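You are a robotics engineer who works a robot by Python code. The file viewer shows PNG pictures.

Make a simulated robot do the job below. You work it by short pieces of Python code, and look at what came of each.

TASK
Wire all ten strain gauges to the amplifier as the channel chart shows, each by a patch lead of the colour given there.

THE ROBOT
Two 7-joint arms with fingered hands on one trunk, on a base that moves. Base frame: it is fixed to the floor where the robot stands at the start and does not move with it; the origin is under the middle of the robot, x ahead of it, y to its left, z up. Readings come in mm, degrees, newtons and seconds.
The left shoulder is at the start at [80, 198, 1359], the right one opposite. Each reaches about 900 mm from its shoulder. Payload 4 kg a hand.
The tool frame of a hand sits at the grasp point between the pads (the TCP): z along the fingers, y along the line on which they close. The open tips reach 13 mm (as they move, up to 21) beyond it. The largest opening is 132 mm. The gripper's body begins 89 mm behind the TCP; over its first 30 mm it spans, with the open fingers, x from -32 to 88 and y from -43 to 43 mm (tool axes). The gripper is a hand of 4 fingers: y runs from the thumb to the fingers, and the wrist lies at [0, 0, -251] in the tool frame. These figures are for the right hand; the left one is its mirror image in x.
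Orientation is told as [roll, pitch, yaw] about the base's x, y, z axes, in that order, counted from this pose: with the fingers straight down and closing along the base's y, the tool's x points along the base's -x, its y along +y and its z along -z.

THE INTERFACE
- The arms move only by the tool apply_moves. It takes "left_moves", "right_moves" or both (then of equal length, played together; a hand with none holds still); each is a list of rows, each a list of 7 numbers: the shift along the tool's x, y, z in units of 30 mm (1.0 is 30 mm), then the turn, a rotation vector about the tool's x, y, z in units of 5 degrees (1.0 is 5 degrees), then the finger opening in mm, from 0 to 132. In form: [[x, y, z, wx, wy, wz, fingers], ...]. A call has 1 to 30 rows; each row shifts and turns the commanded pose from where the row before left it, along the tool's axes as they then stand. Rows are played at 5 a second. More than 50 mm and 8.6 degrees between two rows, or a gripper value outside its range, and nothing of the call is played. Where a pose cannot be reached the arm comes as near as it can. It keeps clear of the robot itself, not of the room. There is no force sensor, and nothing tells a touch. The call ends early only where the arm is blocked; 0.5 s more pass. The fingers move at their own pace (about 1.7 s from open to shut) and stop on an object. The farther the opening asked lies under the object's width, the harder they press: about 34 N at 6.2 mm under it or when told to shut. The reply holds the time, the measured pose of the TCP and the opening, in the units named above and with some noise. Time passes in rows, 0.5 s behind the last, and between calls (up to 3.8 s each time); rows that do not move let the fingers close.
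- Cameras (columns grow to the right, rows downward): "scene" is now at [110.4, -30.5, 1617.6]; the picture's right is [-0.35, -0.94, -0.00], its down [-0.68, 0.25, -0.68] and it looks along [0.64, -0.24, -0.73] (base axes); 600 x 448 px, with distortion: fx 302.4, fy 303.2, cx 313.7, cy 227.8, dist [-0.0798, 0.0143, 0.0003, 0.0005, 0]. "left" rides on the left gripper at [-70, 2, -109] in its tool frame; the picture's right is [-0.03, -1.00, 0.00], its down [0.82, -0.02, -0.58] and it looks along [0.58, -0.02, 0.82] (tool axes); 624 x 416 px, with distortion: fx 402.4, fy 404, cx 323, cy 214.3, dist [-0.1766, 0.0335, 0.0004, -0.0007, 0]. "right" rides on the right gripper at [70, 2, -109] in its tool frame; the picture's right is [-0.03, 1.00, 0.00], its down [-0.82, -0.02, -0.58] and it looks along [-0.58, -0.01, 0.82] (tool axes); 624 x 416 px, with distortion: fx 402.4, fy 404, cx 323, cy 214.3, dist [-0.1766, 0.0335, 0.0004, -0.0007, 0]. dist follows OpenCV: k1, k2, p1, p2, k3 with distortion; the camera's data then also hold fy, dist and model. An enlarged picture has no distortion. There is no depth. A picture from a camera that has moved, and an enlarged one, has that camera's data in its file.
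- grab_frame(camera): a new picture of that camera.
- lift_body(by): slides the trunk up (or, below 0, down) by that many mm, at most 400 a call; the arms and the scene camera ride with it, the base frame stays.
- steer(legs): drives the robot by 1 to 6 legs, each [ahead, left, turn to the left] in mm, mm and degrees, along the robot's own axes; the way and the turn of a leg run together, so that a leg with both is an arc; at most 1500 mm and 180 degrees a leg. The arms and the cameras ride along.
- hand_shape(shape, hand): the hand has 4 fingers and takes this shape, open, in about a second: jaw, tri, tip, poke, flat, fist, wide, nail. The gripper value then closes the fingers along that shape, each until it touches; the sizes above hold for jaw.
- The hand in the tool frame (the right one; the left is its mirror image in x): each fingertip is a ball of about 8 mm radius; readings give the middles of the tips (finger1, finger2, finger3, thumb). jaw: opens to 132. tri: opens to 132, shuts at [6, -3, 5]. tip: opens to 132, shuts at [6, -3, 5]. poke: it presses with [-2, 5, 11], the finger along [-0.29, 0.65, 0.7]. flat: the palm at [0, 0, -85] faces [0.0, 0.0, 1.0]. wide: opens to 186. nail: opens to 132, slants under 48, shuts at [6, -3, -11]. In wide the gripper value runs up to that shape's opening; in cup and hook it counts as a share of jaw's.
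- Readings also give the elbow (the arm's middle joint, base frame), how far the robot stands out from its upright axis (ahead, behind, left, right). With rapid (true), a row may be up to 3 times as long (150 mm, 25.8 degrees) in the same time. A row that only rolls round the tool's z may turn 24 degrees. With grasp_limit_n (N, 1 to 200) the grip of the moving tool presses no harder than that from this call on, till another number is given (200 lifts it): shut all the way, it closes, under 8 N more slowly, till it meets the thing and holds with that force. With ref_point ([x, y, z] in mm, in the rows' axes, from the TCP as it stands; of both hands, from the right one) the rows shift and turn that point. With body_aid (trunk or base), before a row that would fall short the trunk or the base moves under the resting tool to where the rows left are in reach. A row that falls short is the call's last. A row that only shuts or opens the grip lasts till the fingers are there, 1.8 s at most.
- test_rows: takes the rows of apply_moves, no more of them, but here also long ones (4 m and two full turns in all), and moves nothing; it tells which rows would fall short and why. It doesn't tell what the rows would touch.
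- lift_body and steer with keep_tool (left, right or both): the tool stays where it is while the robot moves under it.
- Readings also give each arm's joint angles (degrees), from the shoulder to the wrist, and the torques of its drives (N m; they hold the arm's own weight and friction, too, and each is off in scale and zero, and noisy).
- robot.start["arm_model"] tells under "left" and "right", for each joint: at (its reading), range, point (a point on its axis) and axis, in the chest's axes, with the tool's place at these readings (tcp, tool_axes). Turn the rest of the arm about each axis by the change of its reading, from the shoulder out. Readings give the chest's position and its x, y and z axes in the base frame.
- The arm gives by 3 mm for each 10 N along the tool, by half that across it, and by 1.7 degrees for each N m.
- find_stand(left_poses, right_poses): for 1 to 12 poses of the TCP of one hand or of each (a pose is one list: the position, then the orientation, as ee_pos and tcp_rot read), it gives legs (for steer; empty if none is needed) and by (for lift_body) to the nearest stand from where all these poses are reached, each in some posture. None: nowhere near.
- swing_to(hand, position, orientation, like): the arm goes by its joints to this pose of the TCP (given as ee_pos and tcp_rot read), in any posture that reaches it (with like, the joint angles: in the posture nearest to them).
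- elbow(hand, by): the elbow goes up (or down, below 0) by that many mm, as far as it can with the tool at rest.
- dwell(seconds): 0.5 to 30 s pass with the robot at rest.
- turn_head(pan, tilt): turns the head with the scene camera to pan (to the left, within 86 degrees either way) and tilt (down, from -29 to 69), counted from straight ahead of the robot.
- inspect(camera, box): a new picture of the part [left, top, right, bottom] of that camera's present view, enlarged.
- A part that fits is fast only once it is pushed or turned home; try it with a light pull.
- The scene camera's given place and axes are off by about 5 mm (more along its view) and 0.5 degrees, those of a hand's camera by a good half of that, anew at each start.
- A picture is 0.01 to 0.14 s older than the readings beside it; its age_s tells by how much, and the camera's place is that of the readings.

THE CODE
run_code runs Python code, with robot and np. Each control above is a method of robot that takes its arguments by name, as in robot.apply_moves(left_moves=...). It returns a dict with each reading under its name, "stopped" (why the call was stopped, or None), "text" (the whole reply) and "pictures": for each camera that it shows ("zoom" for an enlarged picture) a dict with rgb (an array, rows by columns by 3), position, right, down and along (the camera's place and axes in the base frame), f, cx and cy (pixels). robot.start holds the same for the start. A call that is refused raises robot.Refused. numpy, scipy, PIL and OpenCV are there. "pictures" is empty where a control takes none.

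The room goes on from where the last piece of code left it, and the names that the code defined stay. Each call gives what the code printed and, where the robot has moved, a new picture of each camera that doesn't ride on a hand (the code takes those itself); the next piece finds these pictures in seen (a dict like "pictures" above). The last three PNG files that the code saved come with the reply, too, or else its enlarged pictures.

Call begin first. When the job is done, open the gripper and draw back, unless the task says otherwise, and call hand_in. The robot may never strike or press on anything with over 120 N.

Request:
begin()

```text
The code runs in /workdir/runs/start0.
t: 0.0
left_ee_pos: [526.8, -63.9, 987.6]
left_tcp_rot: [0.0, 0.1, 0.1]
left_gripper_width: 132.1
left_shape: jaw
left_fingertips: [[-17.5, 74.1, 5.6], [18.1, 74.4, 5.0], [17.6, -74.0, 5.3], [-18.7, -73.8, 5.5]]
left_joint angles: [-30.4, 27.6, 21.6, 68.8, 106.2, 163.5, -133.4]
left_joint torques: [-0.49, 16.27, 11.59, 5.99, 0.23, 0.2, 0.14]
left_elbow: [278.1, 80.9, 1127.0]
right_ee_pos: [350.0, -396.8, 986.7]
right_tcp_rot: [0.0, 0.0, 0.0]
right_gripper_width: 131.9
right_shape: jaw
right_fingertips: [[18.2, 74.2, 5.2], [-18.3, 74.3, 5.9], [-18.2, -74.3, 4.3], [17.9, -73.6, 5.4]]
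right_joint angles: [36.6, -41.0, 89.9, 64.8, 62.2, -150.4, -64.4]
right_joint torques: [-0.31, 4.63, 13.85, 6.69, 0.02, -0.13, 0.05]
right_elbow: [110.4, -220.8, 1149.7]
trunk travel left (down, up): [-768.0, 72.0]
robot x, y, heading: [-0.2, -0.4, 0.1]
stands out: [621.0, 275.0, 289.0, 481.0]
chest position: [2.5, -0.8, 1358.6]
chest axes: [[1.0, 0.0, -0.002], [0.0, 1.0, 0.0012], [0.002, -0.0012, 1.0]]
head pan, tilt: [-20.4, 46.7]
at 0 s; pictures: scene
```

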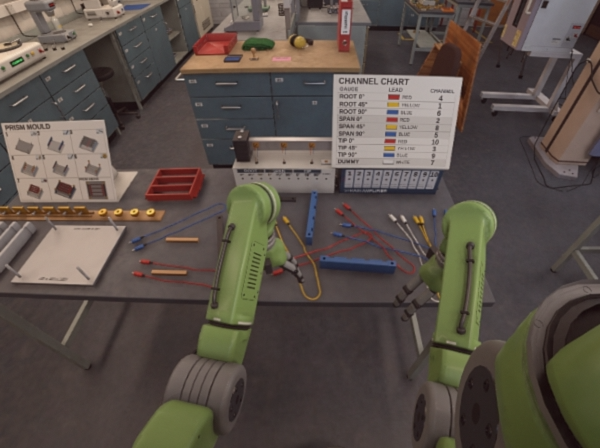

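```python
import json
print({k:v for k,v in robot.start.items() if k not in('pictures','text')})
from PIL import Image
def sv(p,name):
    Image.fromarray(p['rgb']).save(name)
r=robot.inspect(camera='scene',box=[325,65,475,175]); sv(r['pictures']['zoom'],'a.png')
print({k:(v if k!='rgb' else v.shape) for k,v in r['pictures']['zoom'].items()})
r=robot.inspect(camera='scene',box=[220,120,450,220]); sv(r['pictures']['zoom'],'b.png')
r=robot.inspect(camera='scene',box=[260,180,460,320]); sv(r['pictures']['zoom'],'c.png')
```

```text
{'stopped': None, 't': 0.0, 'left_ee_pos': [526.8, -63.9, 987.6], 'left_tcp_rot': [0.0, 0.1, 0.1], 'left_gripper_width': 132.1, 'left_shape': 'jaw', 'left_fingertips': [[-17.5, 74.1, 5.6], [18.1, 74.4, 5.0], [17.6, -74.0, 5.3], [-18.7, -73.8, 5.5]], 'left_joint angles': [-30.4, 27.6, 21.6, 68.8, 106.2, 163.5, -133.4], 'left_joint torques': [-0.49, 16.27, 11.59, 5.99, 0.23, 0.2, 0.14], 'left_elbow': [278.1, 80.9, 1127.0], 'right_ee_pos': [350.0, -396.8, 986.7], 'right_tcp_rot': [0.0, 0.0, 0.0], 'right_gripper_width': 131.9, 'right_shape': 'jaw', 'right_fingertips': [[18.2, 74.2, 5.2], [-18.3, 74.3, 5.9], [-18.2, -74.3, 4.3], [17.9, -73.6, 5.4]], 'right_joint angles': [36.6, -41.0, 89.9, 64.8, 62.2, -150.4, -64.4], 'right_joint torques': [-0.31, 4.63, 13.85, 6.69, 0.02, -0.13, 0.05], 'right_elbow': [110.4, -220.8, 1149.7], 'trunk travel left (down, up)': [-768.0, 72.0], 'robot x, y, heading': [-0.2, -0.4, 0.1], 'stands out': [621.0, 275.0, 289.0, 481.0], 'chest position': [2.5, -0.8, 1358.6], 'chest axes': [[1.0, 0.0, -0.002], [0.0, 1.0, 0.0012], [0.002, -0.0012, 1.0]], 'head pan, tilt': [-20.4, 46.7], 'arm_model': {'left': {'at': [-30.42, 27.55, 21.63, 68.83, 106.16, 163.48, -133.41], 'range': [[-107.0, 107.0], [-66.0, 124.0], [-26.0, 95.0], [2.0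, 147.0], [-164.0, 164.0], [-164.0, 164.0], [-172.0, 172.0]], 'point': [[77.2, 199.2, 100.1], [77.3, 199.1, 0.1], [144.6, 159.6, -148.7], [274.7, 83.2, -230.8], [363.6, 31.0, -216.5], [521.4, -61.6, -118.7], [521.6, -61.7, -188.7]], 'axis': [[-0.002, 0.0012, 1.0], [-0.5063, -0.8624, 0.0], [-0.5063, -0.8624, 0.0], [-0.5063, -0.8624, 0.0], [-0.7604, 0.4465, -0.4717], [-0.5966, 0.6298, 0.4975], [-0.0031, 0.0014, 1.0]], 'slides': [False, False, False, False, False, False, False], 'tcp': [522.1, -61.9, -370.0], 'tool_axes': [[-1.0, 0.0, -0.003], [0.0, 1.0, -0.0014], [0.0031, -0.0014, -1.0]]}, 'right': {'at': [36.61, -40.98, 89.93, 64.83, 62.2, -150.43, -64.43], 'range': [[-107.0, 107.0], [-66.0, 124.0], [-26.0, 95.0], [2.0, 147.0], [-164.0, 164.0], [-164.0, 164.0], [-172.0, 172.0]], 'point': [[77.2, -195.8, 100.6], [77.3, -196.0, 0.5], [-10.8, -130.4, -126.5], [110.0, -220.2, -209.3], [193.4, -282.1, -202.7], [345.6, -395.2, -118.6], [345.8, -395.4, -188.6]], 'axis': [[0.002, -0.0012, -1.0], [-0.5964, -0.8027, -0.0002], [-0.5964, -0.8027, -0.0002], [-0.5964, -0.8027, -0.0002], [0.7338, -0.5453, 0.4053], [0.3754, -0.7819, -0.4976], [0.0031, -0.0018, -1.0]], 'slides': [False, False, False, False, False, False, False], 'tcp': [346.4, -395.7, -369.9], 'tool_axes': [[-1.0, -0.0001, -0.0031], [-0.0001, 1.0, -0.0018], [0.0031, -0.0018, -1.0]]}}}
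{'position': array([ 110.4,  -30.5, 1617.6]), 'right': array([-3.478e-01, -9.376e-01, -4.000e-04]), 'down': array([-0.6836,  0.2539, -0.6842]), 'along': array([ 0.6416, -0.2377, -0.7293]), 'f': 1153.2, 'cx': -43.3, 'cy': 647.9, 'age_s': 0.028, 'rgb': (447, 600, 3)}
at 0 s; pictures: a.png, b.png, c.png
```

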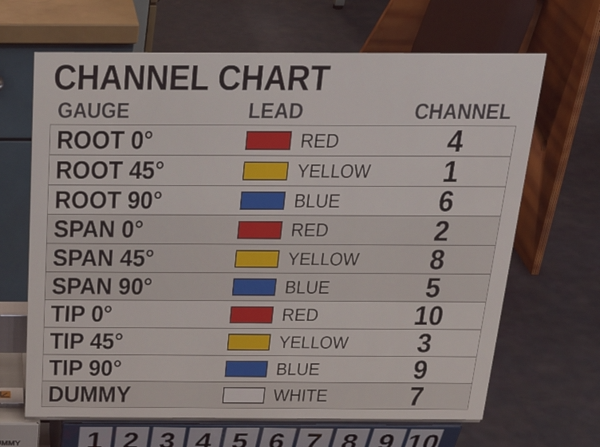

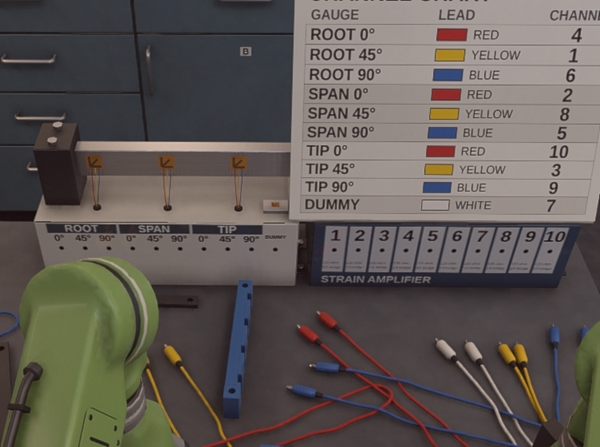

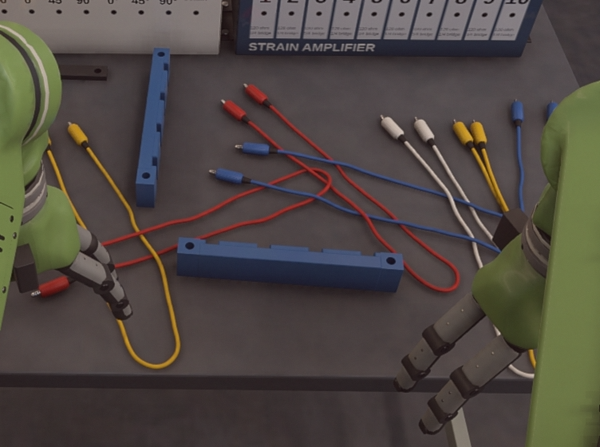

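```python
import cv2, time
from scipy.spatial.transform import Rotation as Rot
R0=np.diag([-1.,1,-1])
def rpy2R(r): return Rot.from_euler('xyz',r,degrees=True).as_matrix()@R0
def R2rpy(R): return Rot.from_matrix(R@R0.T).as_euler('xyz',degrees=True)
def meta(p): return {k:(v if k!='rgb' else v.shape) for k,v in p.items()}
for c in ['left','right','scene']:
    r=robot.grab_frame(camera=c); p=r['pictures'][c]; print(meta(p)); sv(p,c+'.png')
print(r.keys())
```

```text
{'position': array([ 596.9,  -63.3, 1094.6]), 'right': array([ 2.580e-02, -9.997e-01, -4.000e-04]), 'down': array([-0.8163, -0.0213,  0.5773]), 'along': array([-0.5771, -0.0147, -0.8165]), 'f': 402.4, 'cx': 323.0, 'cy': 214.3, 'fy': 404.0, 'dist': array([-0.1766,  0.0335,  0.0004, -0.0007,  0.    ]), 'model': 'radial', 'age_s': 0.048, 'rgb': (416, 624, 3)}
{'position': array([ 279.7, -396.6, 1096.2]), 'right': array([0.0266, 0.9997, 0.0014]), 'down': array([ 0.8163, -0.0226,  0.5771]), 'along': array([ 0.577 , -0.0142, -0.8167]), 'f': 402.4, 'cx': 323.0, 'cy': 214.3, 'fy': 404.0, 'dist': array([-0.1766,  0.0335,  0.0004, -0.0007,  0.    ]), 'model': 'radial', 'age_s': 0.028, 'rgb': (416, 624, 3)}
{'position': array([ 110.4,  -30.5, 1617.6]), 'right': array([-3.478e-01, -9.376e-01, -4.000e-04]), 'down': array([-0.6836,  0.2539, -0.6842]), 'along': array([ 0.6416, -0.2377, -0.7293]), 'f': 302.4, 'cx': 313.7, 'cy': 227.8, 'fy': 303.2, 'dist': array([-0.0798,  0.0143,  0.0003,  0.0005,  0.    ]), 'model': 'radial', 'age_s': 0.028, 'rgb': (448, 600, 3)}
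dict_keys(['stopped', 'text', 'taken', 'pictures'])
at 0 s; pictures: left.png, right.png, scene.png
```

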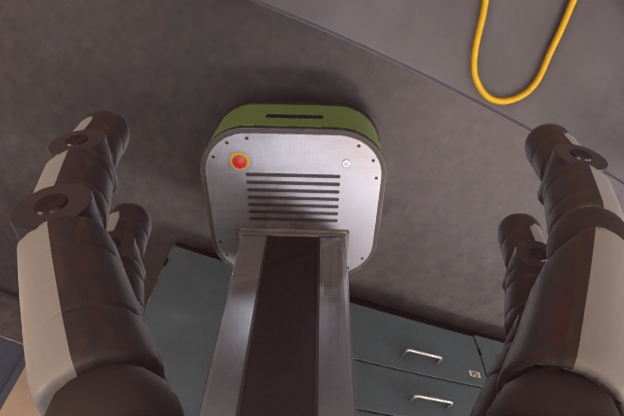

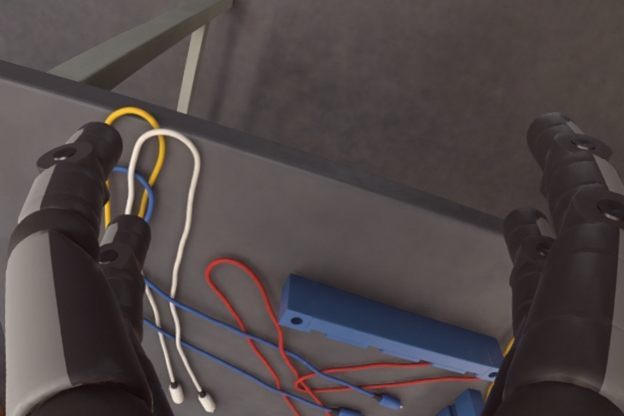

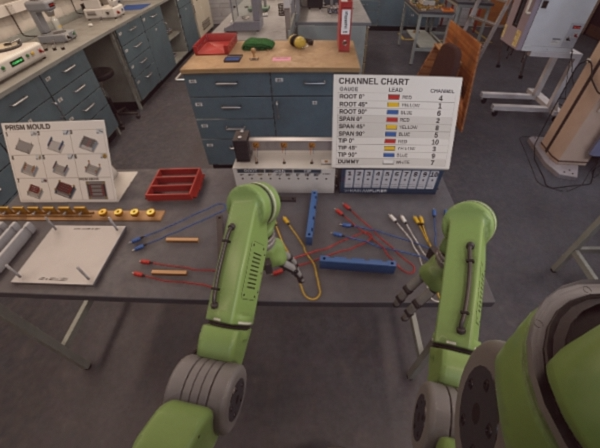

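```python
def ray(p,uv):
    f=p['f']; fy=p.get('fy',f)
    K=np.array([[f,0,p['cx']],[0,fy,p['cy']],[0,0,1.]])
    d=np.array(p['dist'],float) if 'dist' in p else np.zeros(5)
    n=cv2.undistortPointsIter(np.array([[uv]],float),K,d,None,None,(3,50,1e-9))[0,0]
    v=n[0]*np.array(p['right'])+n[1]*np.array(p['down'])+np.array(p['along'])
    return np.array(p['position'],float),v/np.linalg.norm(v)
def onz(p,uv,z):
    o,v=ray(p,uv); return o+v*(z-o[2])/v[2]
def onplane(p,uv,P0,n):
    o,v=ray(p,uv); return o+v*((P0-o)@n)/(v@n)
def tri(obs):
    A=np.zeros((3,3));b=np.zeros(3);rs=[ray(p,uv) for p,uv in obs]
    for o,v in rs:
        M=np.eye(3)-np.outer(v,v);A+=M;b+=M@o
    X=np.linalg.solve(A,b)
    return X,[round(float(np.linalg.norm(np.cross(X-o,v))),2) for o,v in rs]
def proj(p,X):
    X=np.atleast_2d(X)-np.array(p['position'])
    c=np.stack([X@np.array(p['right']),X@np.array(p['down']),X@np.array(p['along'])],1)
    f=p['f']; fy=p.get('fy',f)
    K=np.array([[f,0,p['cx']],[0,fy,p['cy']],[0,0,1.]])
    d=np.array(p['dist'],float) if 'dist' in p else np.zeros(5)
    return cv2.projectPoints(c,np.zeros(3),np.zeros(3),K,d)[0][:,0]
def grab(c): return robot.grab_frame(camera=c)['pictures'][c]
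def zoom(c,box): return robot.inspect(camera=c,box=[int(b) for b in box])['pictures']['zoom']
np.set_printoptions(precision=2,suppress=True,linewidth=160)
pr=grab('right'); ps=grab('scene'); pc=zoom('scene',[260,180,460,320])
print(tri([(pr,(297,321)),(pc,(390,261))]))
print(tri([(pr,(207,402)),(pc,(392,128))]))
print(tri([(pr,(177,393)),(pc,(424,131))]))
print(tri([(pr,(222,261)),(pc,(447,290))]))
```

```text
(array([ 524.3 , -426.29,  897.54]), [5.52, 5.52])
(array([ 722.73, -551.97,  856.29]), [6.07, 6.07])
(array([ 706.23, -585.91,  855.03]), [6.39, 6.39])
(array([ 497.51, -487.21,  855.4 ]), [3.98, 3.98])
at 0 s; pictures: 010_zoom.png
```

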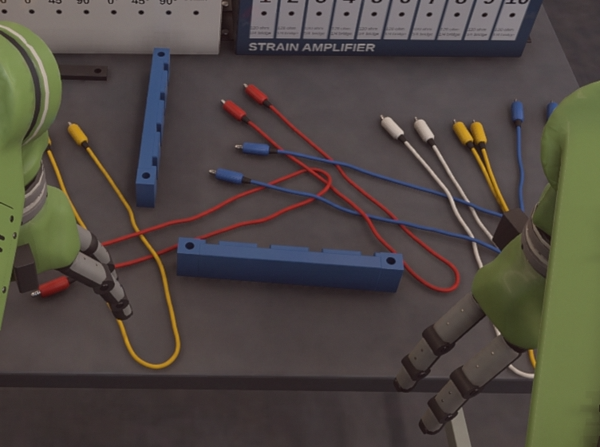

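```python
S={'r':robot.start}
def upd(r):
    if 'left_ee_pos' in r: S['r']=r
    if r.get('stopped'): print('STOPPED:',r['stopped'])
    return r
def pose(h):
    r=S['r']; return np.array(r[h+'_ee_pos'],float), rpy2R(r[h+'_tcp_rot'])
G={'left':132,'right':132}
def rows_to(P,R,P1,R1,g,step=40,ang=7.5,n=None):
    rv=Rot.from_matrix(R.T@R1).as_rotvec()
    if n is None: n=max(1,int(np.ceil(np.linalg.norm(P1-P)/step)),int(np.ceil(np.degrees(np.linalg.norm(rv))/ang)))
    rows=[];Rc=R.copy()
    for i in range(n):
        d=Rc.T@(P1-P)/n
        rows.append([*(d/30),*(np.degrees(rv)/n/5),g])
        Rc=Rc@Rot.from_rotvec(rv/n).as_matrix()
    return [[float(x) for x in r] for r in rows]
def play(h,rows,**k):
    for i in range(0,len(rows),30):
        r=upd(robot.apply_moves(**{h+'_moves':rows[i:i+30]},**k))
        if r.get('stopped'): break
    return r
def goto(h,P1,R1=None,g=None,step=40,ang=7.5,**k):
    P,R=pose(h)
    if R1 is None:R1=R
    if g is not None:G[h]=g
    r=play(h,rows_to(P,R,np.array(P1,float),R1,G[h],step,ang),**k)
    return r
def st(h=None):
    r=S['r']
    for x in ([h] if h else ['left','right']):
        print(x,r[x+'_ee_pos'],r[x+'_tcp_rot'],'g',r[x+'_gripper_width'],'q',r[x+'_joint angles'],'elb',r[x+'_elbow'])
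    print('t',r['t'],'base',r['robot x, y, heading'],'chest',r['chest position'])
P,R=pose('left')
print(robot.test_rows(left_moves=rows_to(P,R,np.array([400,350,1080.]),R,132))['text'])
P,R=pose('right')
print(robot.test_rows(right_moves=rows_to(P,R,np.array([150,-520,1050.]),R,132))['text'])
```

```text
left hand would fall short: row 8, 9, 10, 11, 12 (row 8: joint 3, 6 at its end (1 is at the shoulder); short by 39.0 mm and 0.0 degrees; the last pose is in reach with the trunk moved by 50.0 mm; with body_aid the robot looks for a place from which the rows are in reach)
left fingertips at the last pose, as now bent (base frame): [[417.0, 425.0, 1075.0], [381.0, 425.0, 1075.0], [381.0, 277.0, 1075.0], [417.0, 277.0, 1075.0]]
right hand would fall short: row 1, 2, 3, 4, 5, 6, 7 (row 1: the arm would meet the robot's body; short by 10.0 mm and 0.0 degrees; the last pose is in reach with the trunk moved by 50.0 mm; with body_aid the robot looks for a place from which the rows are in reach)
right fingertips at the last pose, as now bent (base frame): [[131.0, -446.0, 1045.0], [167.0, -446.0, 1045.0], [167.0, -594.0, 1045.0], [131.0, -594.0, 1045.0]]
at 0 s; pictures: scene
```

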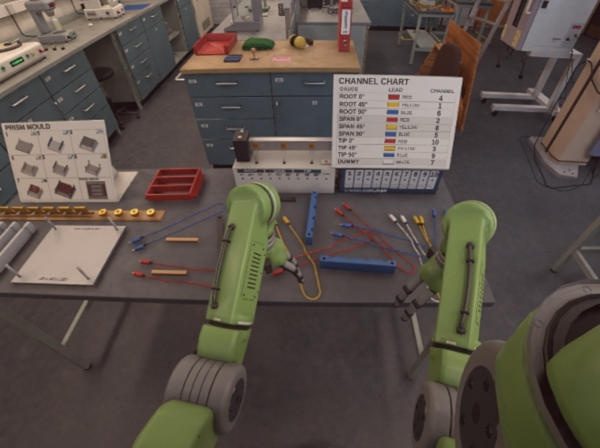

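```python
P,R=pose('left')
t1=robot.test_rows(left_moves=rows_to(P,R,np.array([420,480,1000.]),rpy2R([0,0,30]),132))['text'];print(t1)
P,R=pose('right')
t2=robot.test_rows(right_moves=rows_to(P,R,np.array([180,-680,990.]),rpy2R([0,0,-30]),132))['text'];print(t2)
```

```text
every row is in reach
left fingertips at the last pose, as now bent (base frame): [[397.0, 554.0, 995.0], [366.0, 536.0, 995.0], [440.0, 408.0, 995.0], [471.0, 426.0, 995.0]]
every row is in reach
right fingertips at the last pose, as now bent (base frame): [[201.0, -607.0, 986.0], [232.0, -625.0, 986.0], [158.0, -753.0, 986.0], [127.0, -735.0, 986.0]]
at 0 s; pictures: scene
```

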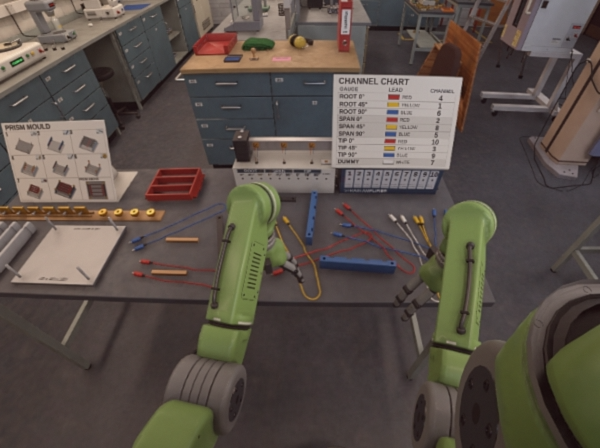

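```python
goto('left',[420,480,1000.],rpy2R([0,0,30]))
goto('right',[180,-680,990.],rpy2R([0,0,-30]))
st()
z1=zoom('scene',[110,180,290,315]);sv(z1,'a.png')
z2=zoom('scene',[240,180,420,315]);sv(z2,'b.png')
z3=zoom('scene',[330,180,510,315]);sv(z3,'c.png')
```

```text
left [417.4, 479.0, 998.7] [-0.1, -0.1, 29.9] g 132.1 q [40.1, -7.1, 67.7, 51.7, 120.8, 147.0, -159.4] elb [188.9, 289.2, 1167.4]
right [179.9, -679.7, 989.7] [0.2, -0.1, -29.7] g 131.9 q [78.6, 7.9, 56.7, 43.9, 53.8, -139.4, -85.2] elb [117.8, -382.8, 1179.4]
t 6.9 base [-0.2, -0.4, 0.1] chest [1.2, -1.3, 1385.1]
at 7 s; pictures: scene, a.png, b.png, c.png
```

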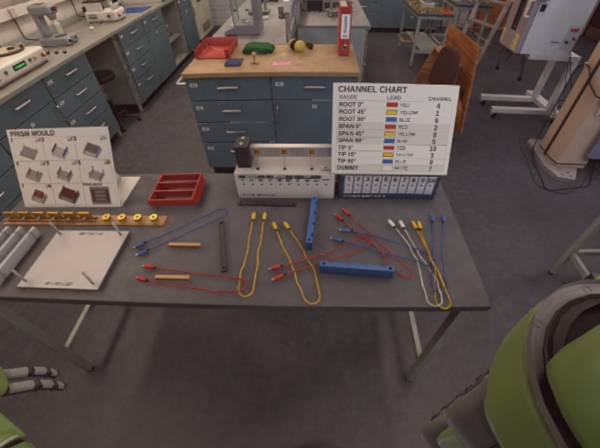

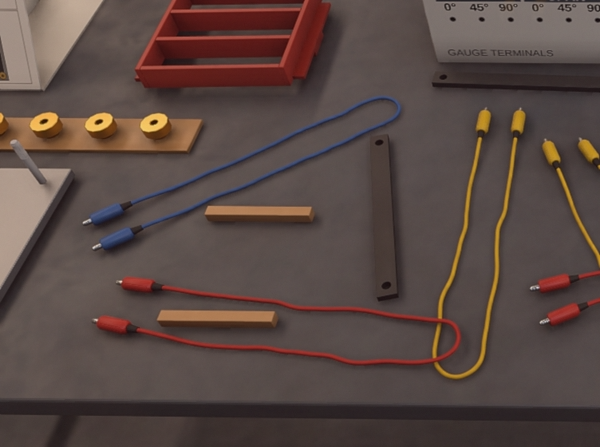

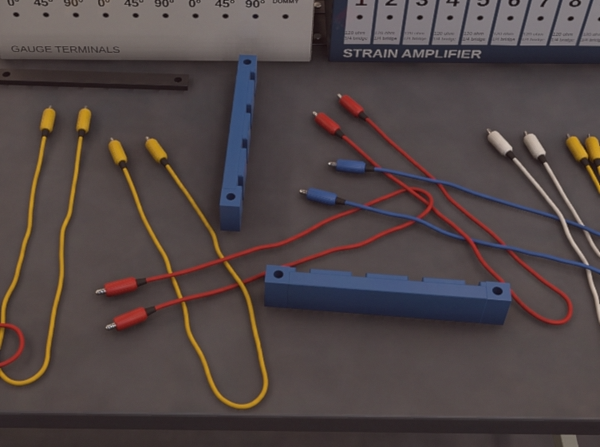

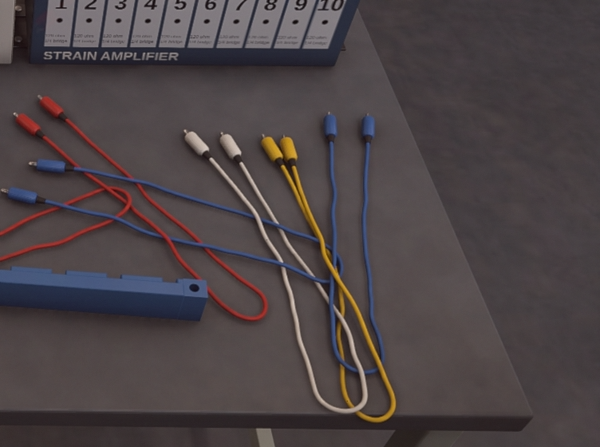

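```python
ps=grab('scene')
ZT=850
e1=onz(z1,(0,401),ZT); e2=onz(z3,(533,418),ZT); e3=onz(z3,(360,20),ZT)
print(e1,e2,e3, np.degrees(np.arctan2(*(e1-e2)[[1,0]]))-90)
print('gauge box base', onz(z1,(441,64),ZT), onz(z2,(310,62),ZT))
print('amp base', onz(z2,(329,62),ZT), onz(z3,(336,67),ZT))
z4=zoom('scene',[228,135,338,215]);sv(z4,'a.png')
z5=zoom('scene',[330,140,440,220]);sv(z5,'b.png')
z6=zoom('scene',[255,250,305,290]);sv(z6,'c.png')
```

```text
[737.66 397.74 850.  ] [ 324.27 -670.84  850.  ] [ 852.5  -877.56  850.  ] -21.14952845658607
gauge box base [1062.07  -71.03  850.  ] [ 930.66 -418.25  850.  ]
amp base [ 922.64 -439.83  850.  ] [ 785.9  -792.56  850.  ]
at 7 s; pictures: a.png, b.png, c.png
```

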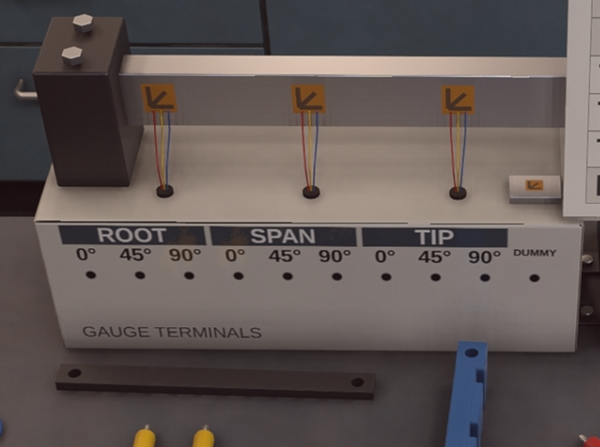

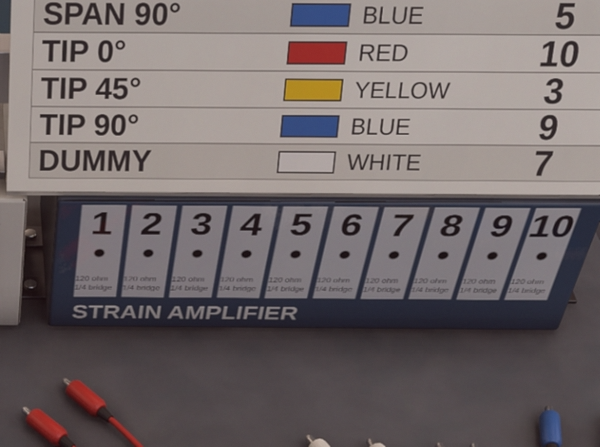

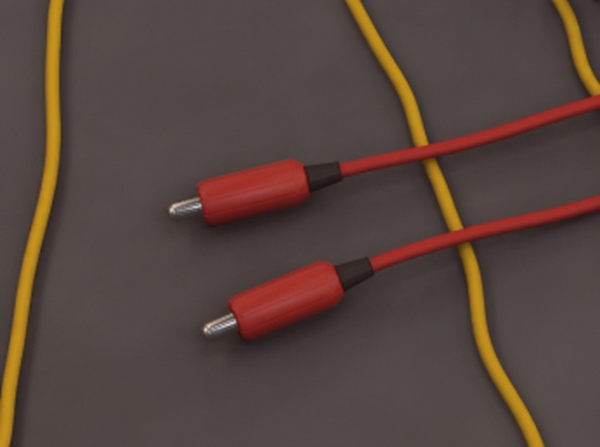

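```python
TH=np.radians(-21.15)
def Tm(th): return np.array([[np.cos(th),-np.sin(th),0],[np.sin(th),np.cos(th),0],[0,0,1]])
T=Tm(TH)  # table->base
def toB(X): return np.asarray(X,float)@T.T
def toT(X): return np.asarray(X,float)@T
def ortho(pics,a0,a1,l0,l1,z,s=1.0,grid=50):
    H=int((a1-a0)*s);W=int((l1-l0)*s)
    jj,ii=np.meshgrid(np.arange(W),np.arange(H))
    X=np.stack([a1-ii/s,l1-jj/s,np.full(ii.shape,z,float)],-1).reshape(-1,3)
    XB=toB(X); out=np.zeros((H,W,3),np.uint8)
    for p in pics:
        Y=XB-np.array(p['position']);c=np.stack([Y@np.array(p['right']),Y@np.array(p['down']),Y@np.array(p['along'])],1)
        x=c[:,0]/c[:,2];y=c[:,1]/c[:,2];r2=x*x+y*y
        if 'dist' in p:
            k1,k2,p1,p2,k3=p['dist'];k=1+k1*r2+k2*r2*r2
            x,y=x*k+2*p1*x*y+p2*(r2+2*x*x),y*k+p1*(r2+2*y*y)+2*p2*x*y
        u=(x*p['f']+p['cx']).reshape(H,W).astype(np.float32);v=(y*p.get('fy',p['f'])+p['cy']).reshape(H,W).astype(np.float32)
        im=cv2.remap(p['rgb'],u,v,cv2.INTER_CUBIC)
        h,w=p['rgb'].shape[:2]
        m=(u>=1)&(u<w-2)&(v>=1)&(v<h-2)&(c[:,2].reshape(H,W)>0)&(r2.reshape(H,W)<2.5)
        out[m]=im[m]
    out=np.clip(out*1.4,0,255).astype(np.uint8)
    if grid:
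        for a in range(int(np.ceil(a0/grid))*grid,int(a1),grid):
            y=int((a1-a)*s);cv2.line(out,(0,y),(12,y),(255,255,255),1);cv2.putText(out,str(a),(14,y+4),0,0.4,(255,255,255),1)
            for l in range(int(np.ceil(l0/grid))*grid,int(l1),grid):
                cv2.circle(out,(int((l1-l)*s),y),1,(0,255,0),-1)
        for l in range(int(np.ceil(l0/grid))*grid,int(l1),grid):
            x=int((l1-l)*s);cv2.putText(out,str(l),(x-14,H-5),0,0.4,(255,255,255),1)
    return out
def svi(im,n): Image.fromarray(im).save(n)
svi(ortho([ps,z1,z2,z3],520,1080,-550,700,855,1.2),'a.png')
```

```text
at 7 s; pictures: a.png
```

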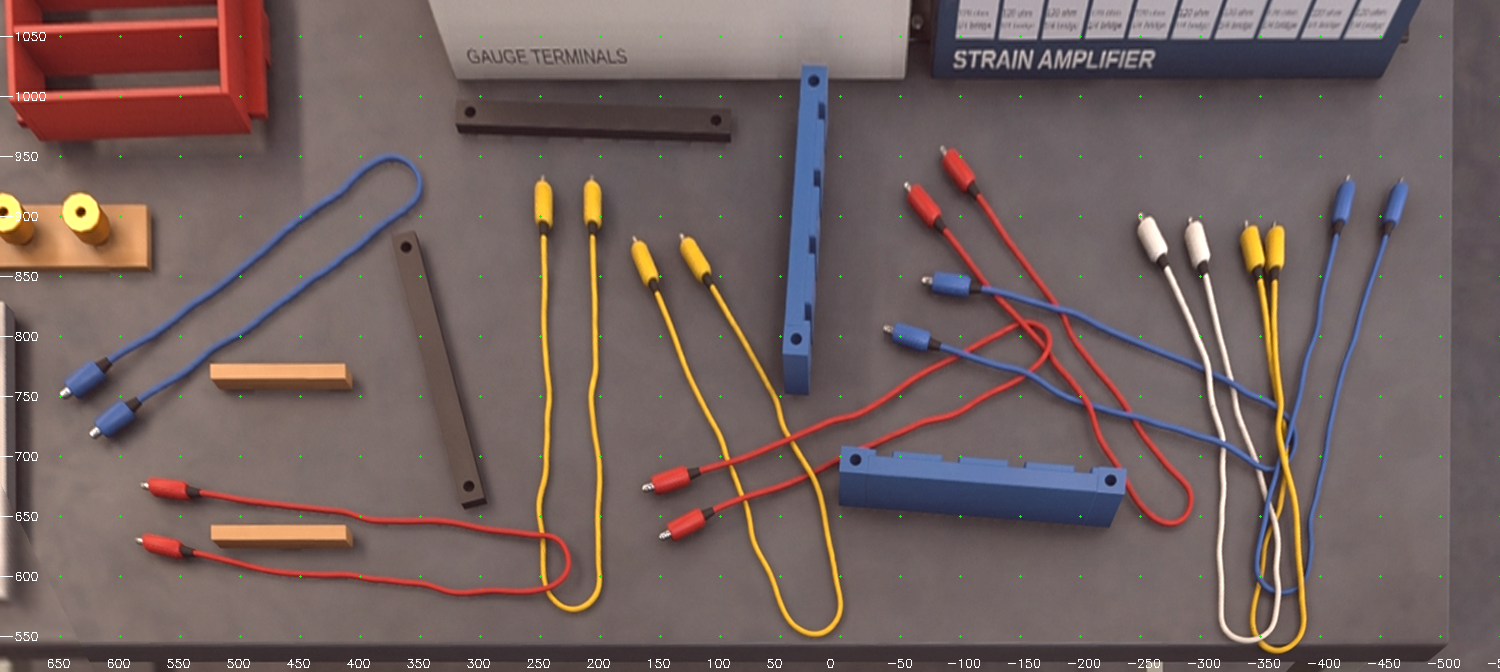

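```python
ims=[]
for sh in ['tri','tip','nail']:
    r=upd(robot.hand_shape(shape=sh,hand='right'))
    print(sh,r['right_fingertips'],r['right_gripper_width'])
    row=[]
    for g in [40,14]:
        r=play('right',[[0,0,0,0,0,0,g]]*2)
        print(g,r['right_fingertips'],r['right_gripper_width'],r['t'])
        row.append(grab('right')['rgb'])
    ims.append(np.hstack(row))
G['right']=14
svi(np.vstack(ims),'a.png')
```

```text
tri [[18.2, 74.2, 5.2], [-18.3, 74.3, 5.9], [-18.2, -74.3, 4.3], [17.9, -73.6, 5.4]] 131.9
40 [[18.0, 19.2, 3.0], [-18.2, 19.1, 2.6], [-18.3, -18.2, 3.4], [18.3, -23.0, 3.7]] 34.1 10.0
14 [[18.0, 12.5, 5.4], [-17.4, 12.3, 5.0], [-17.2, -11.4, 5.5], [18.8, -13.2, 5.2]] 11.6 11.2
tip [[18.1, 73.1, 6.4], [-18.0, 73.3, 5.7], [-18.0, -73.3, 5.8], [17.5, -74.1, 5.4]] 123.3
40 [[17.6, 28.5, 5.2], [-18.0, 28.5, 4.7], [-18.3, -27.4, 5.1], [18.2, -27.6, 4.9]] 39.6 14.7
14 [[17.4, 13.9, 5.2], [-18.0, 13.8, 5.3], [-18.0, -14.0, 4.6], [18.3, -14.9, 5.2]] 13.3 16.3
nail [[17.3, 74.0, 5.5], [-18.0, 73.6, 6.1], [-18.8, -73.4, 5.8], [18.3, -73.2, 6.1]] 124.0
40 [[17.6, 27.2, -11.9], [-17.5, 27.3, -10.8], [-17.8, -27.0, -10.5], [17.3, -29.3, -10.4]] 38.7 19.9
14 [[18.1, 14.9, -11.6], [-17.6, 14.2, -11.1], [-17.8, -14.8, -10.8], [17.7, -14.6, -9.8]] 12.8 21.8
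at 22 s; pictures: scene, a.png
```

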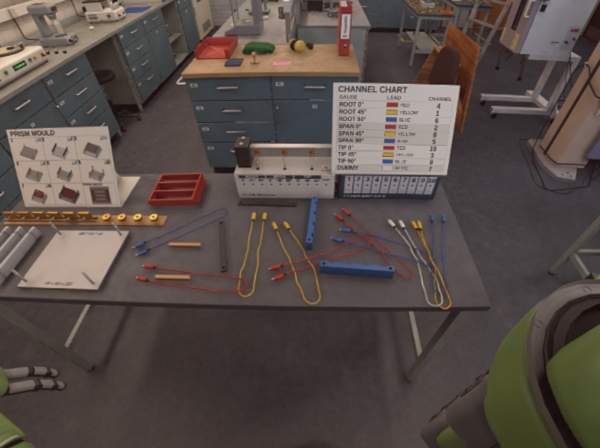

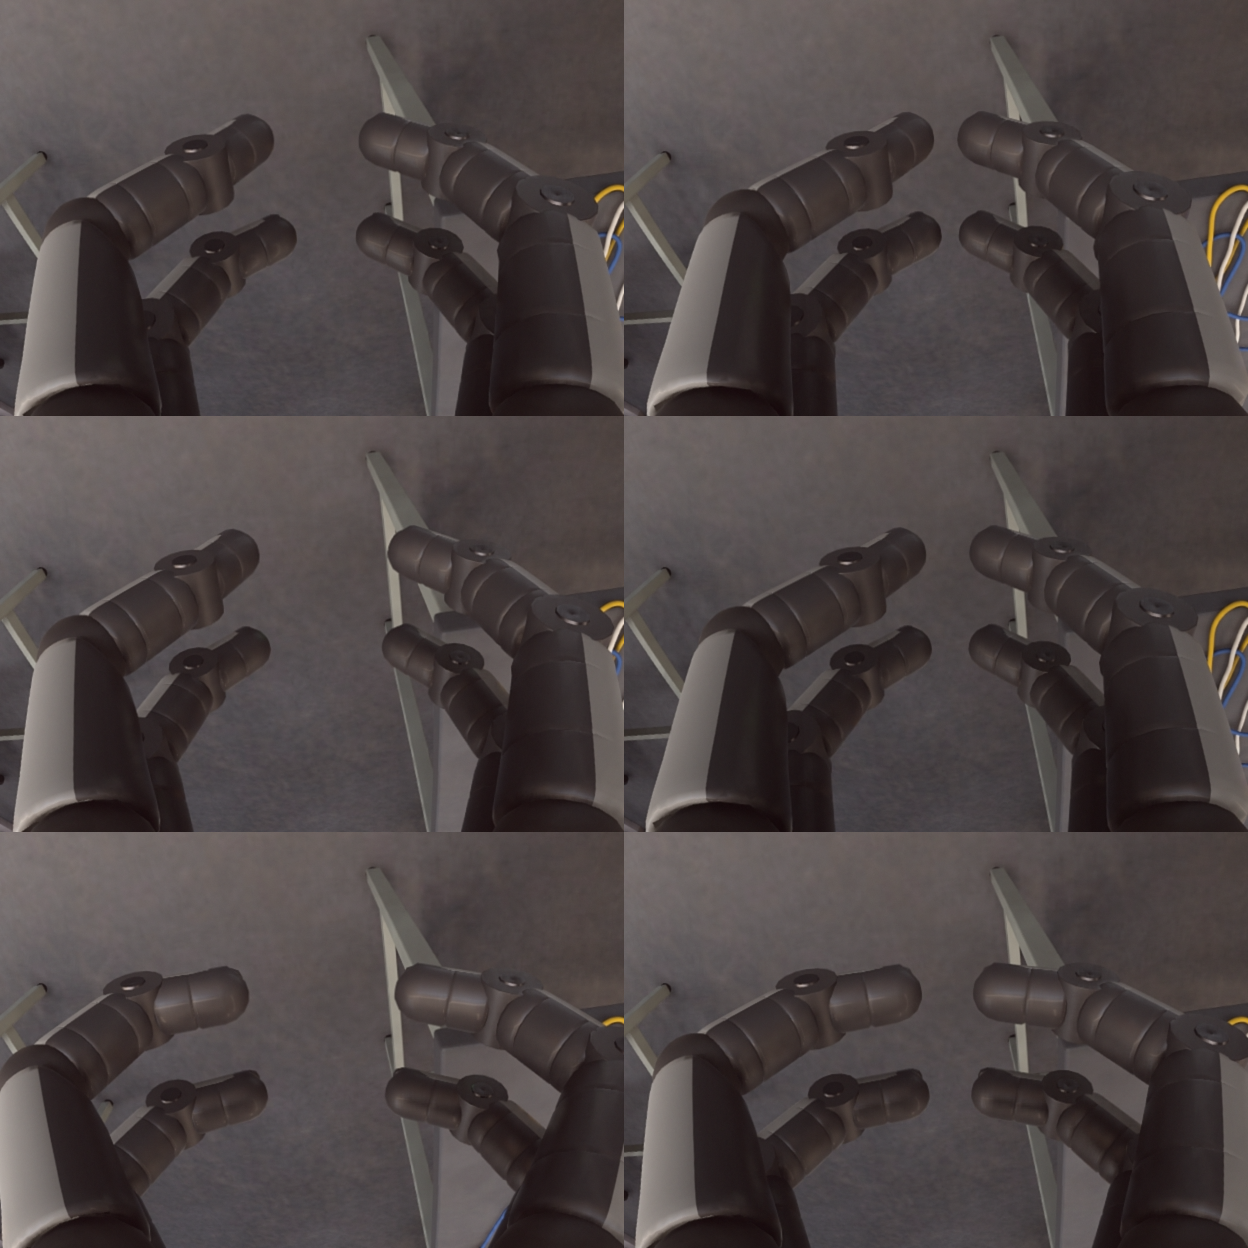

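```python
ims=[]
for sh in ['poke','flat','wide','jaw']:
    r=upd(robot.hand_shape(shape=sh,hand='right'))
    print(sh,r['right_fingertips'],r['right_gripper_width'])
    row=[]
    for g in [40,14]:
        r=play('right',[[0,0,0,0,0,0,g]]*4)
        print(g,r['right_fingertips'],r['right_gripper_width'],r['t'])
        row.append(grab('right')['rgb'])
    ims.append(np.hstack(row))
G['right']=14
svi(np.vstack(ims),'a.png')
```

```text
poke [[17.9, 7.8, -31.2], [-17.8, 8.9, -29.7], [-18.7, -8.6, -29.6], [1.6, 3.1, 5.1]] 0.0
40 [[18.3, 10.1, -33.1], [-18.1, 10.8, -33.2], [-18.2, -10.3, -32.8], [1.1, 0.0, 4.8]] 0.0 29.2
14 [[18.3, 10.1, -33.1], [-18.1, 10.8, -33.2], [-18.2, -10.3, -32.8], [1.1, 0.0, 4.8]] 0.0 35.0
flat [[18.3, 18.3, 14.9], [-18.4, 11.5, 14.0], [-18.2, -10.8, 14.2], [8.2, 22.2, 2.3]] 0.0
40 [[18.0, 21.5, 16.5], [-17.9, 8.9, 13.7], [-17.4, -8.8, 13.7], [8.2, 22.2, 2.3]] 0.0 41.7
14 [[18.0, 21.5, 16.5], [-17.9, 8.9, 13.7], [-17.4, -8.8, 13.7], [8.2, 22.2, 2.3]] 0.0 47.5
wide [[17.8, 99.8, -10.4], [-18.0, 100.0, -11.4], [-17.8, -100.1, -10.7], [18.2, -95.8, -8.9]] 174.4
40 [[17.4, 28.3, 5.6], [-17.5, 28.5, 5.6], [-17.4, -26.2, 5.3], [18.4, -28.1, 4.9]] 40.2 52.0
14 [[18.6, 15.7, 4.8], [-19.0, 14.1, 5.0], [-17.9, -14.2, 5.0], [19.2, -15.4, 5.4]] 13.4 53.6
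jaw [[18.3, 73.1, 6.5], [-18.4, 73.9, 6.0], [-18.0, -73.6, 5.8], [18.8, -73.9, 5.0]] 122.6
40 [[17.9, 28.0, 5.0], [-18.1, 28.3, 5.6], [-17.6, -27.2, 4.4], [18.8, -28.7, 4.2]] 40.1 57.3
14 [[18.1, 15.4, 5.0], [-18.2, 14.5, 5.2], [-17.6, -13.5, 5.1], [19.1, -14.8, 6.2]] 13.1 58.9
at 59 s; pictures: scene, a.png
```

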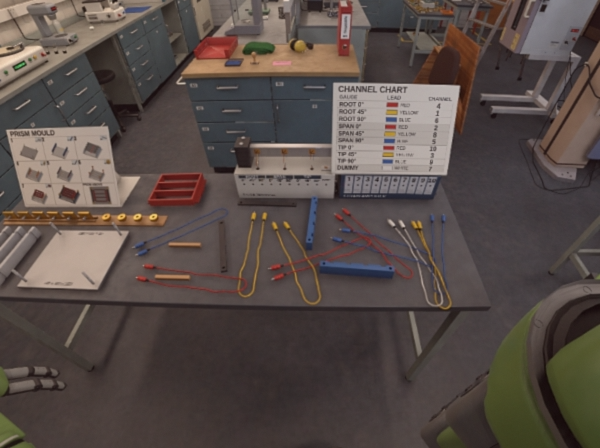

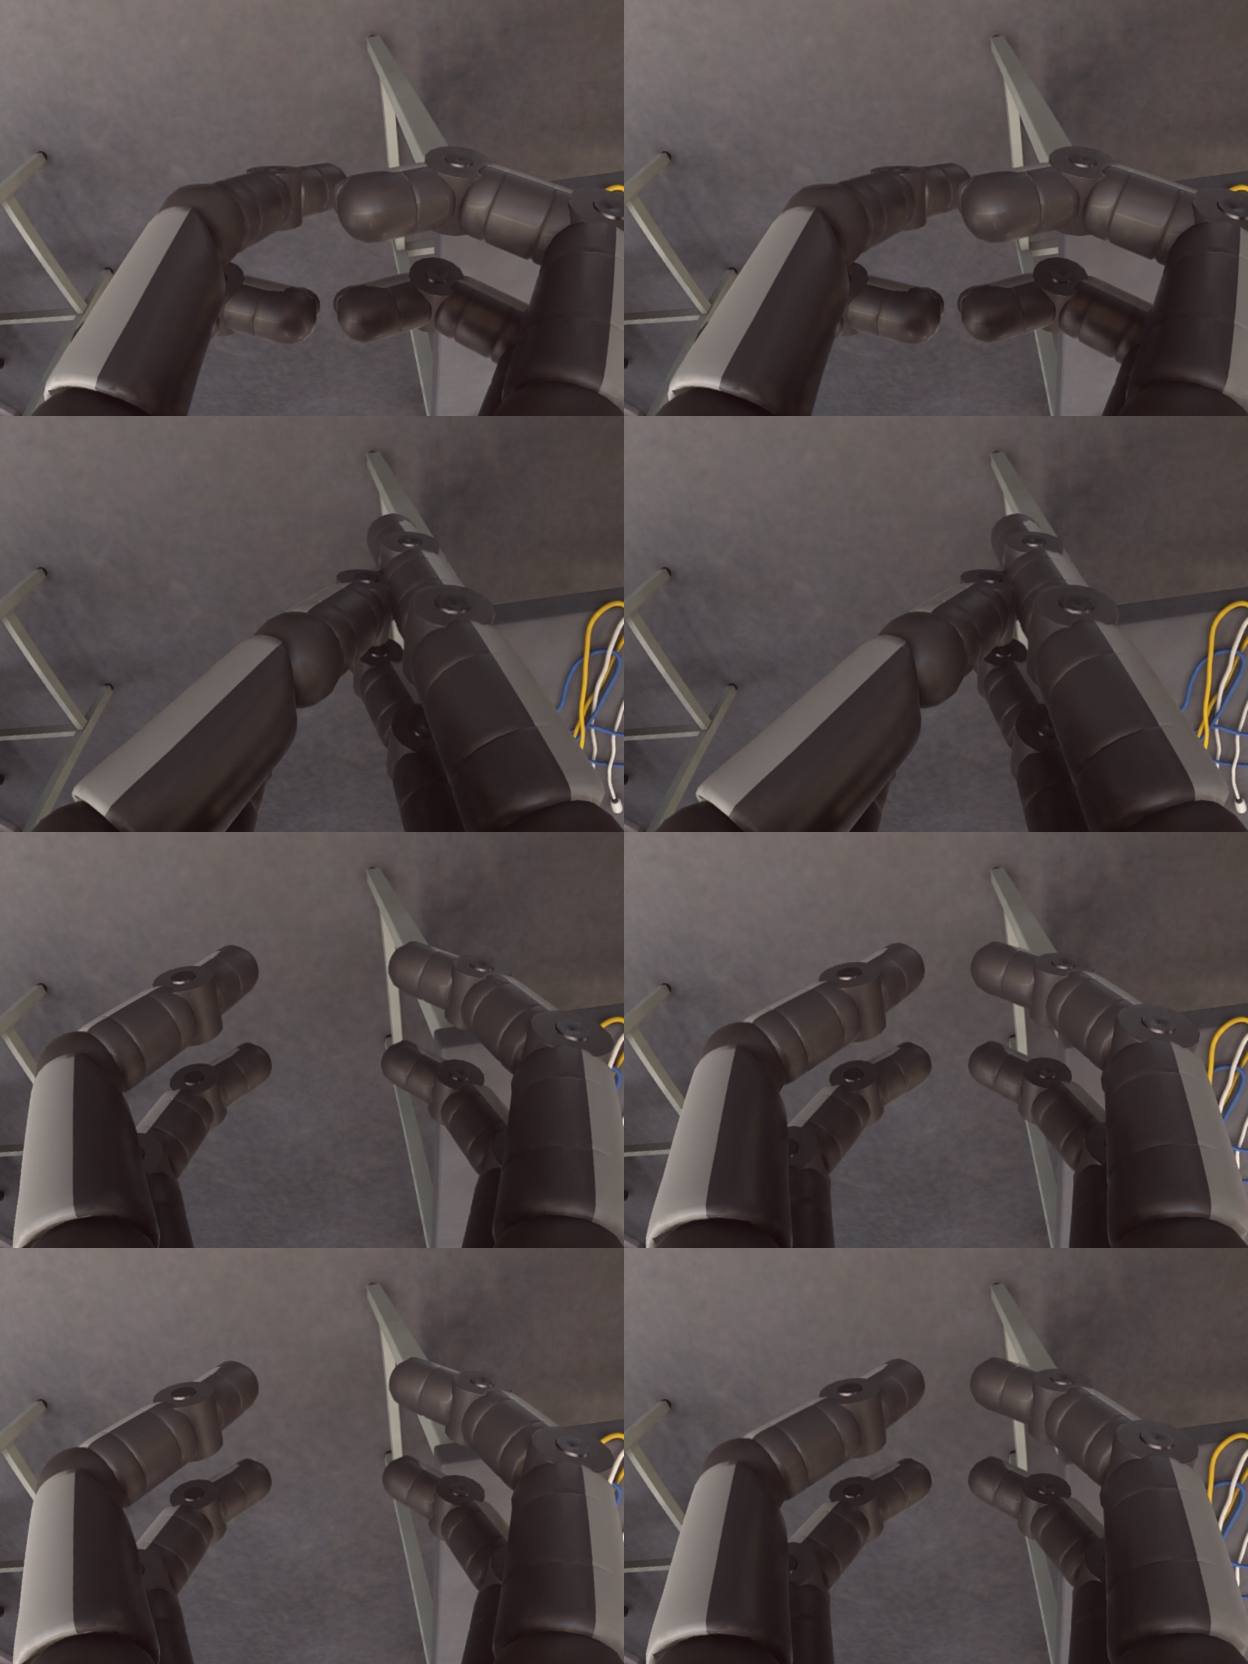

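```python
pr=grab('right'); P,R=pose('right')
def intool(p,uv,xpl,P,R):
    X=onplane(p,uv,P+R@np.array([xpl,0,0]),R[:,0]); return R.T@(X-P)
print('cam in tool',R.T@(pr['position']-P),R.T@pr['right'],R.T@pr['down'],R.T@pr['along'])
for uv,x in [((906-624,1477-1248),-18),((990-624,1477-1248),-18),((855-624,1495-1248),-9),((1047-624,1492-1248),-9),((1095-624,1548-1248),-8),((850-624,1390-1248),27),((1061-624,1378-1248),27),((1155-624,1443-1248),28)]:
    print(uv,intool(pr,uv,x,P,R))
AM=robot.start['arm_model']
def fk(h,q,full=False):
    m=AM[h];Rm=np.eye(3);t=np.zeros(3);pts=[];axs=[]
    for i in range(7):
        a=np.array(m['axis'][i]);a=a/np.linalg.norm(a);p=np.array(m['point'][i])
        pts.append(Rm@p+t);axs.append(Rm@a)
        Ri=Rot.from_rotvec(a*np.radians(q[i]-m['at'][i])).as_matrix()
        t=t+Rm@(p-Ri@p);Rm=Rm@Ri
    Pt=Rm@np.array(m['tcp'])+t;Rt=Rm@np.array(m['tool_axes']).T
    return (Pt,Rt,np.array(pts),np.array(axs)) if full else (Pt,Rt)
def chest():
    r=S['r'];return np.array(r['chest position']),np.array(r['chest axes']).T
for h in ['left','right']:
    c,Rc=chest();Pt,Rt=fk(h,S['r'][h+'_joint angles']);print(c+Rc@Pt,R2rpy(Rc@Rt),pose(h)[0])
def ik(h,Pc,Rc_,q0,it=80,center=0.0):
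    q=np.array(q0,float);rg=np.array(AM[h]['range'])
    for k in range(it):
        Pt,Rt,pts,axs=fk(h,q,True)
        e=np.r_[(Pc-Pt)/300,Rot.from_matrix(Rc_@Rt.T).as_rotvec()]
        J=np.vstack([np.cross(axs,Pt-pts).T/300,axs.T])
        if np.linalg.norm(e)<1e-4 and (center==0 or k>40):break
        W=np.ones(7)
        for rep in range(3):
            Jw=J*W;Ji=Jw.T@np.linalg.inv(Jw@Jw.T+1e-3*np.eye(6))
            dq=Ji@e
            if center and k<it-15:
                mid=rg.mean(1);hw=(rg[:,1]-rg[:,0])/2;u=(q-mid)/hw
                dq=dq+(np.eye(7)-Ji@Jw)@(-center*u**5*W)
            dq=np.degrees(dq*W);m=np.abs(dq).max()
            if m>15:dq*=15/m
            bad=((q+dq<rg[:,0])&(q<=rg[:,0]+1e-6))|((q+dq>rg[:,1])&(q>=rg[:,1]-1e-6))
            if not bad.any():break
            W[bad]=0
        q=np.clip(q+dq,rg[:,0],rg[:,1])
    Pt,Rt=fk(h,q)
    return q,np.linalg.norm(Pc-Pt),np.degrees(np.linalg.norm(Rot.from_matrix(Rc_@Rt.T).as_rotvec()))
```

```text
cam in tool [  70.66    1.07 -109.12] [-0.03  1.    0.  ] [-0.82 -0.02 -0.58] [-0.58 -0.01  0.82]
(282, 229) [-18.   -16.19   7.29]
(366, 229) [-18.    14.33   6.26]
(231, 247) [ -9.  -29.8 -13.3]
(423, 244) [ -9.    30.08 -13.73]
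(471, 300) [ -8.    38.08 -38.45]
(226, 142) [ 27.   -25.32 -14.18]
(437, 130) [27.   30.72 -9.45]
(531, 195) [ 28.    42.14 -43.71]
[415.88 480.95 999.42] [-0.18 -0.19 30.01] [417.6 479.3 998.4]
[ 177.95 -678.01  992.07] [  0.18  -0.24 -29.7 ] [ 180.1 -679.3  989.8]
at 59 s; pictures: none, as the robot has not moved
```

```python
r=play('left',[[0,0,0,0,0,-3,14]]*10); G['left']=14
st()
# reach scan in the chest frame, hand straight down
qR=np.array([20,20,50,50,70,-150,-60.]);
for dz in [-330,-380,-430,-480,-530]:
    print('dz',dz)
    for x in [300,400,500,600,650,700]:
        line=''
        for y in [200,100,0,-100,-200,-300,-400,-500]:
            q,ep,er=ik('right',np.array([x,y,dz],float),rpy2R([0,0,0]),qR)
            line+=' ok ' if ep<1 and er<.5 else ' -- '
        print(x,line)
```

```text
left [420.0, 479.2, 1001.4] [-0.1, -0.1, 179.9] g 13.1 q [39.9, 0.6, 50.5, 67.2, 104.8, 165.0, -25.3] elb [198.7, 299.1, 1138.7]
right [180.2, -679.4, 989.8] [0.2, -0.1, -29.7] g 13.5 q [78.6, 8.0, 56.7, 43.9, 53.8, -139.4, -85.2] elb [117.8, -382.8, 1179.4]
t 61.5 base [-0.2, -0.4, 0.1] chest [1.4, -0.8, 1385.1]
dz -330
300  ok  ok  --  --  --  --  --  ok 
400  ok  ok  ok  --  --  --  ok  ok 
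500  ok  ok  ok  ok  ok  ok  ok  ok 
600  --  ok  ok  ok  ok  ok  ok  ok 
650  --  --  ok  ok  ok  ok  ok  -- 
700  --  --  --  ok  ok  ok  --  -- 
dz -380
300  ok  ok  ok  ok  ok  ok  ok  ok 
400  ok  ok  ok  ok  ok  ok  ok  ok 
500  ok  ok  ok  ok  ok  ok  ok  ok 
600  --  ok  ok  ok  ok  ok  ok  ok 
650  --  --  ok  ok  ok  ok  ok  -- 
700  --  --  --  ok  ok  ok  --  -- 
dz -430
300  ok  ok  ok  ok  ok  ok  ok  ok 
400  ok  ok  ok  ok  ok  ok  ok  ok 
500  ok  ok  ok  ok  ok  ok  ok  ok 
600  --  ok  ok  ok  ok  ok  ok  ok 
650  --  --  ok  ok  ok  ok  ok  -- 
700  --  --  --  --  ok  --  --  -- 
dz -480
300  ok  ok  ok  ok  ok  ok  ok  ok 
400  ok  ok  ok  ok  ok  ok  ok  ok 
500  ok  ok  ok  ok  ok  ok  ok  ok 
600  --  ok  ok  ok  ok  ok  ok  ok 
650  --  --  ok  ok  ok  ok  --  -- 
700  --  --  --  --  --  --  --  -- 
dz -530
300  ok  ok  ok  ok  ok  ok  ok  ok 
400  ok  ok  ok  ok  ok  ok  ok  ok 
500  ok  ok  ok  ok  ok  ok  ok  ok 
600  --  --  ok  ok  ok  ok  ok  -- 
650  --  --  --  ok  ok  ok  --  -- 
700  --  --  --  --  --  --  --  --
at 61 s; pictures: scene
```

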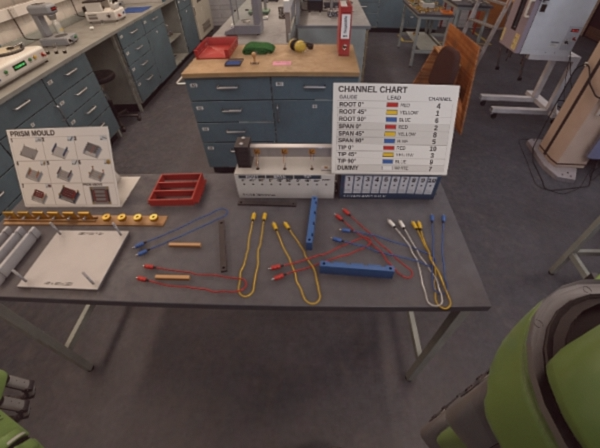

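```python
def base():
    x,y,hd=S['r']['robot x, y, heading'];return np.array([x,y,0.]),hd
def drive(a,l,hd=None,**k):
    p,h0=base();tgt=toB([a,l,0]);d=Tm(np.radians(h0)).T@(tgt-p)
    hd=np.degrees(TH) if hd is None else hd
    legs=[]
    if abs(hd-h0)>3:
        legs.append([0,0,float(hd-h0)]);d=Tm(np.radians(hd)).T@(tgt-p);legs.append([float(d[0]),float(d[1]),0])
    else: legs.append([float(d[0]),float(d[1]),float(hd-h0)])
    r=upd(robot.steer(legs=legs,**k));print('base T',toT(base()[0])[:2],base()[1]-np.degrees(TH));return r
def RT(yaw=0,pitch=0,roll=0,h='right'):
    # orientation in the table frame, camera behind; pitch>0: fingers point forward
    R=T@Rot.from_euler('z',yaw,degrees=True).as_matrix()@Rot.from_euler('y',-pitch,degrees=True).as_matrix()@Rot.from_euler('x',roll,degrees=True).as_matrix()@R0
    if h=='left':R=R@np.diag([-1.,-1,1])
    return R
r=drive(230,-60)
r=upd(robot.turn_head(pan=0,tilt=45))
st();print(r['stands out'])
```

```text
base T [225.55 -59.74] -0.3500000000000014
left [756.1, 153.3, 999.0] [0.1, 0.0, 158.3] g 14.4 q [39.9, 0.6, 50.4, 67.3, 104.9, 165.0, -25.3] elb [483.8, 63.5, 1137.9]
right [110.3, -837.6, 989.6] [0.3, -0.1, -51.1] g 13.5 q [78.5, 8.1, 56.5, 43.8, 53.7, -139.2, -85.3] elb [161.5, -539.8, 1179.6]
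t 66.3 base [188.6, -137.0, -21.5] chest [193.1, -140.4, 1383.8]
[479.0, 275.0, 537.0, 742.0]
at 66 s; pictures: scene
```

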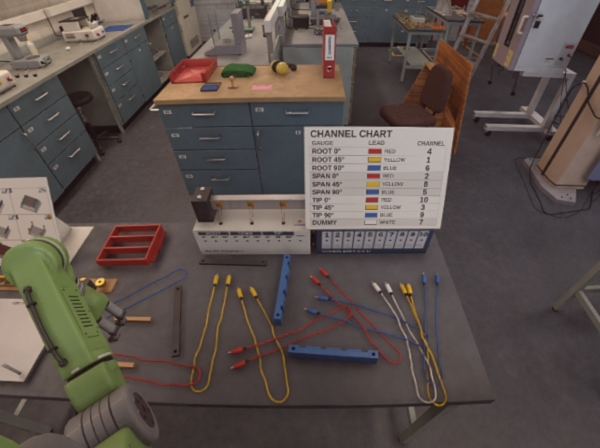

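```python
z7=zoom('scene',[185,180,315,275]);sv(z7,'a.png')
z8=zoom('scene',[300,170,450,280]);sv(z8,'b.png')
z9=zoom('scene',[280,115,480,265]);sv(z9,'c.png')
```

```text
at 66 s; pictures: a.png, b.png, c.png
```

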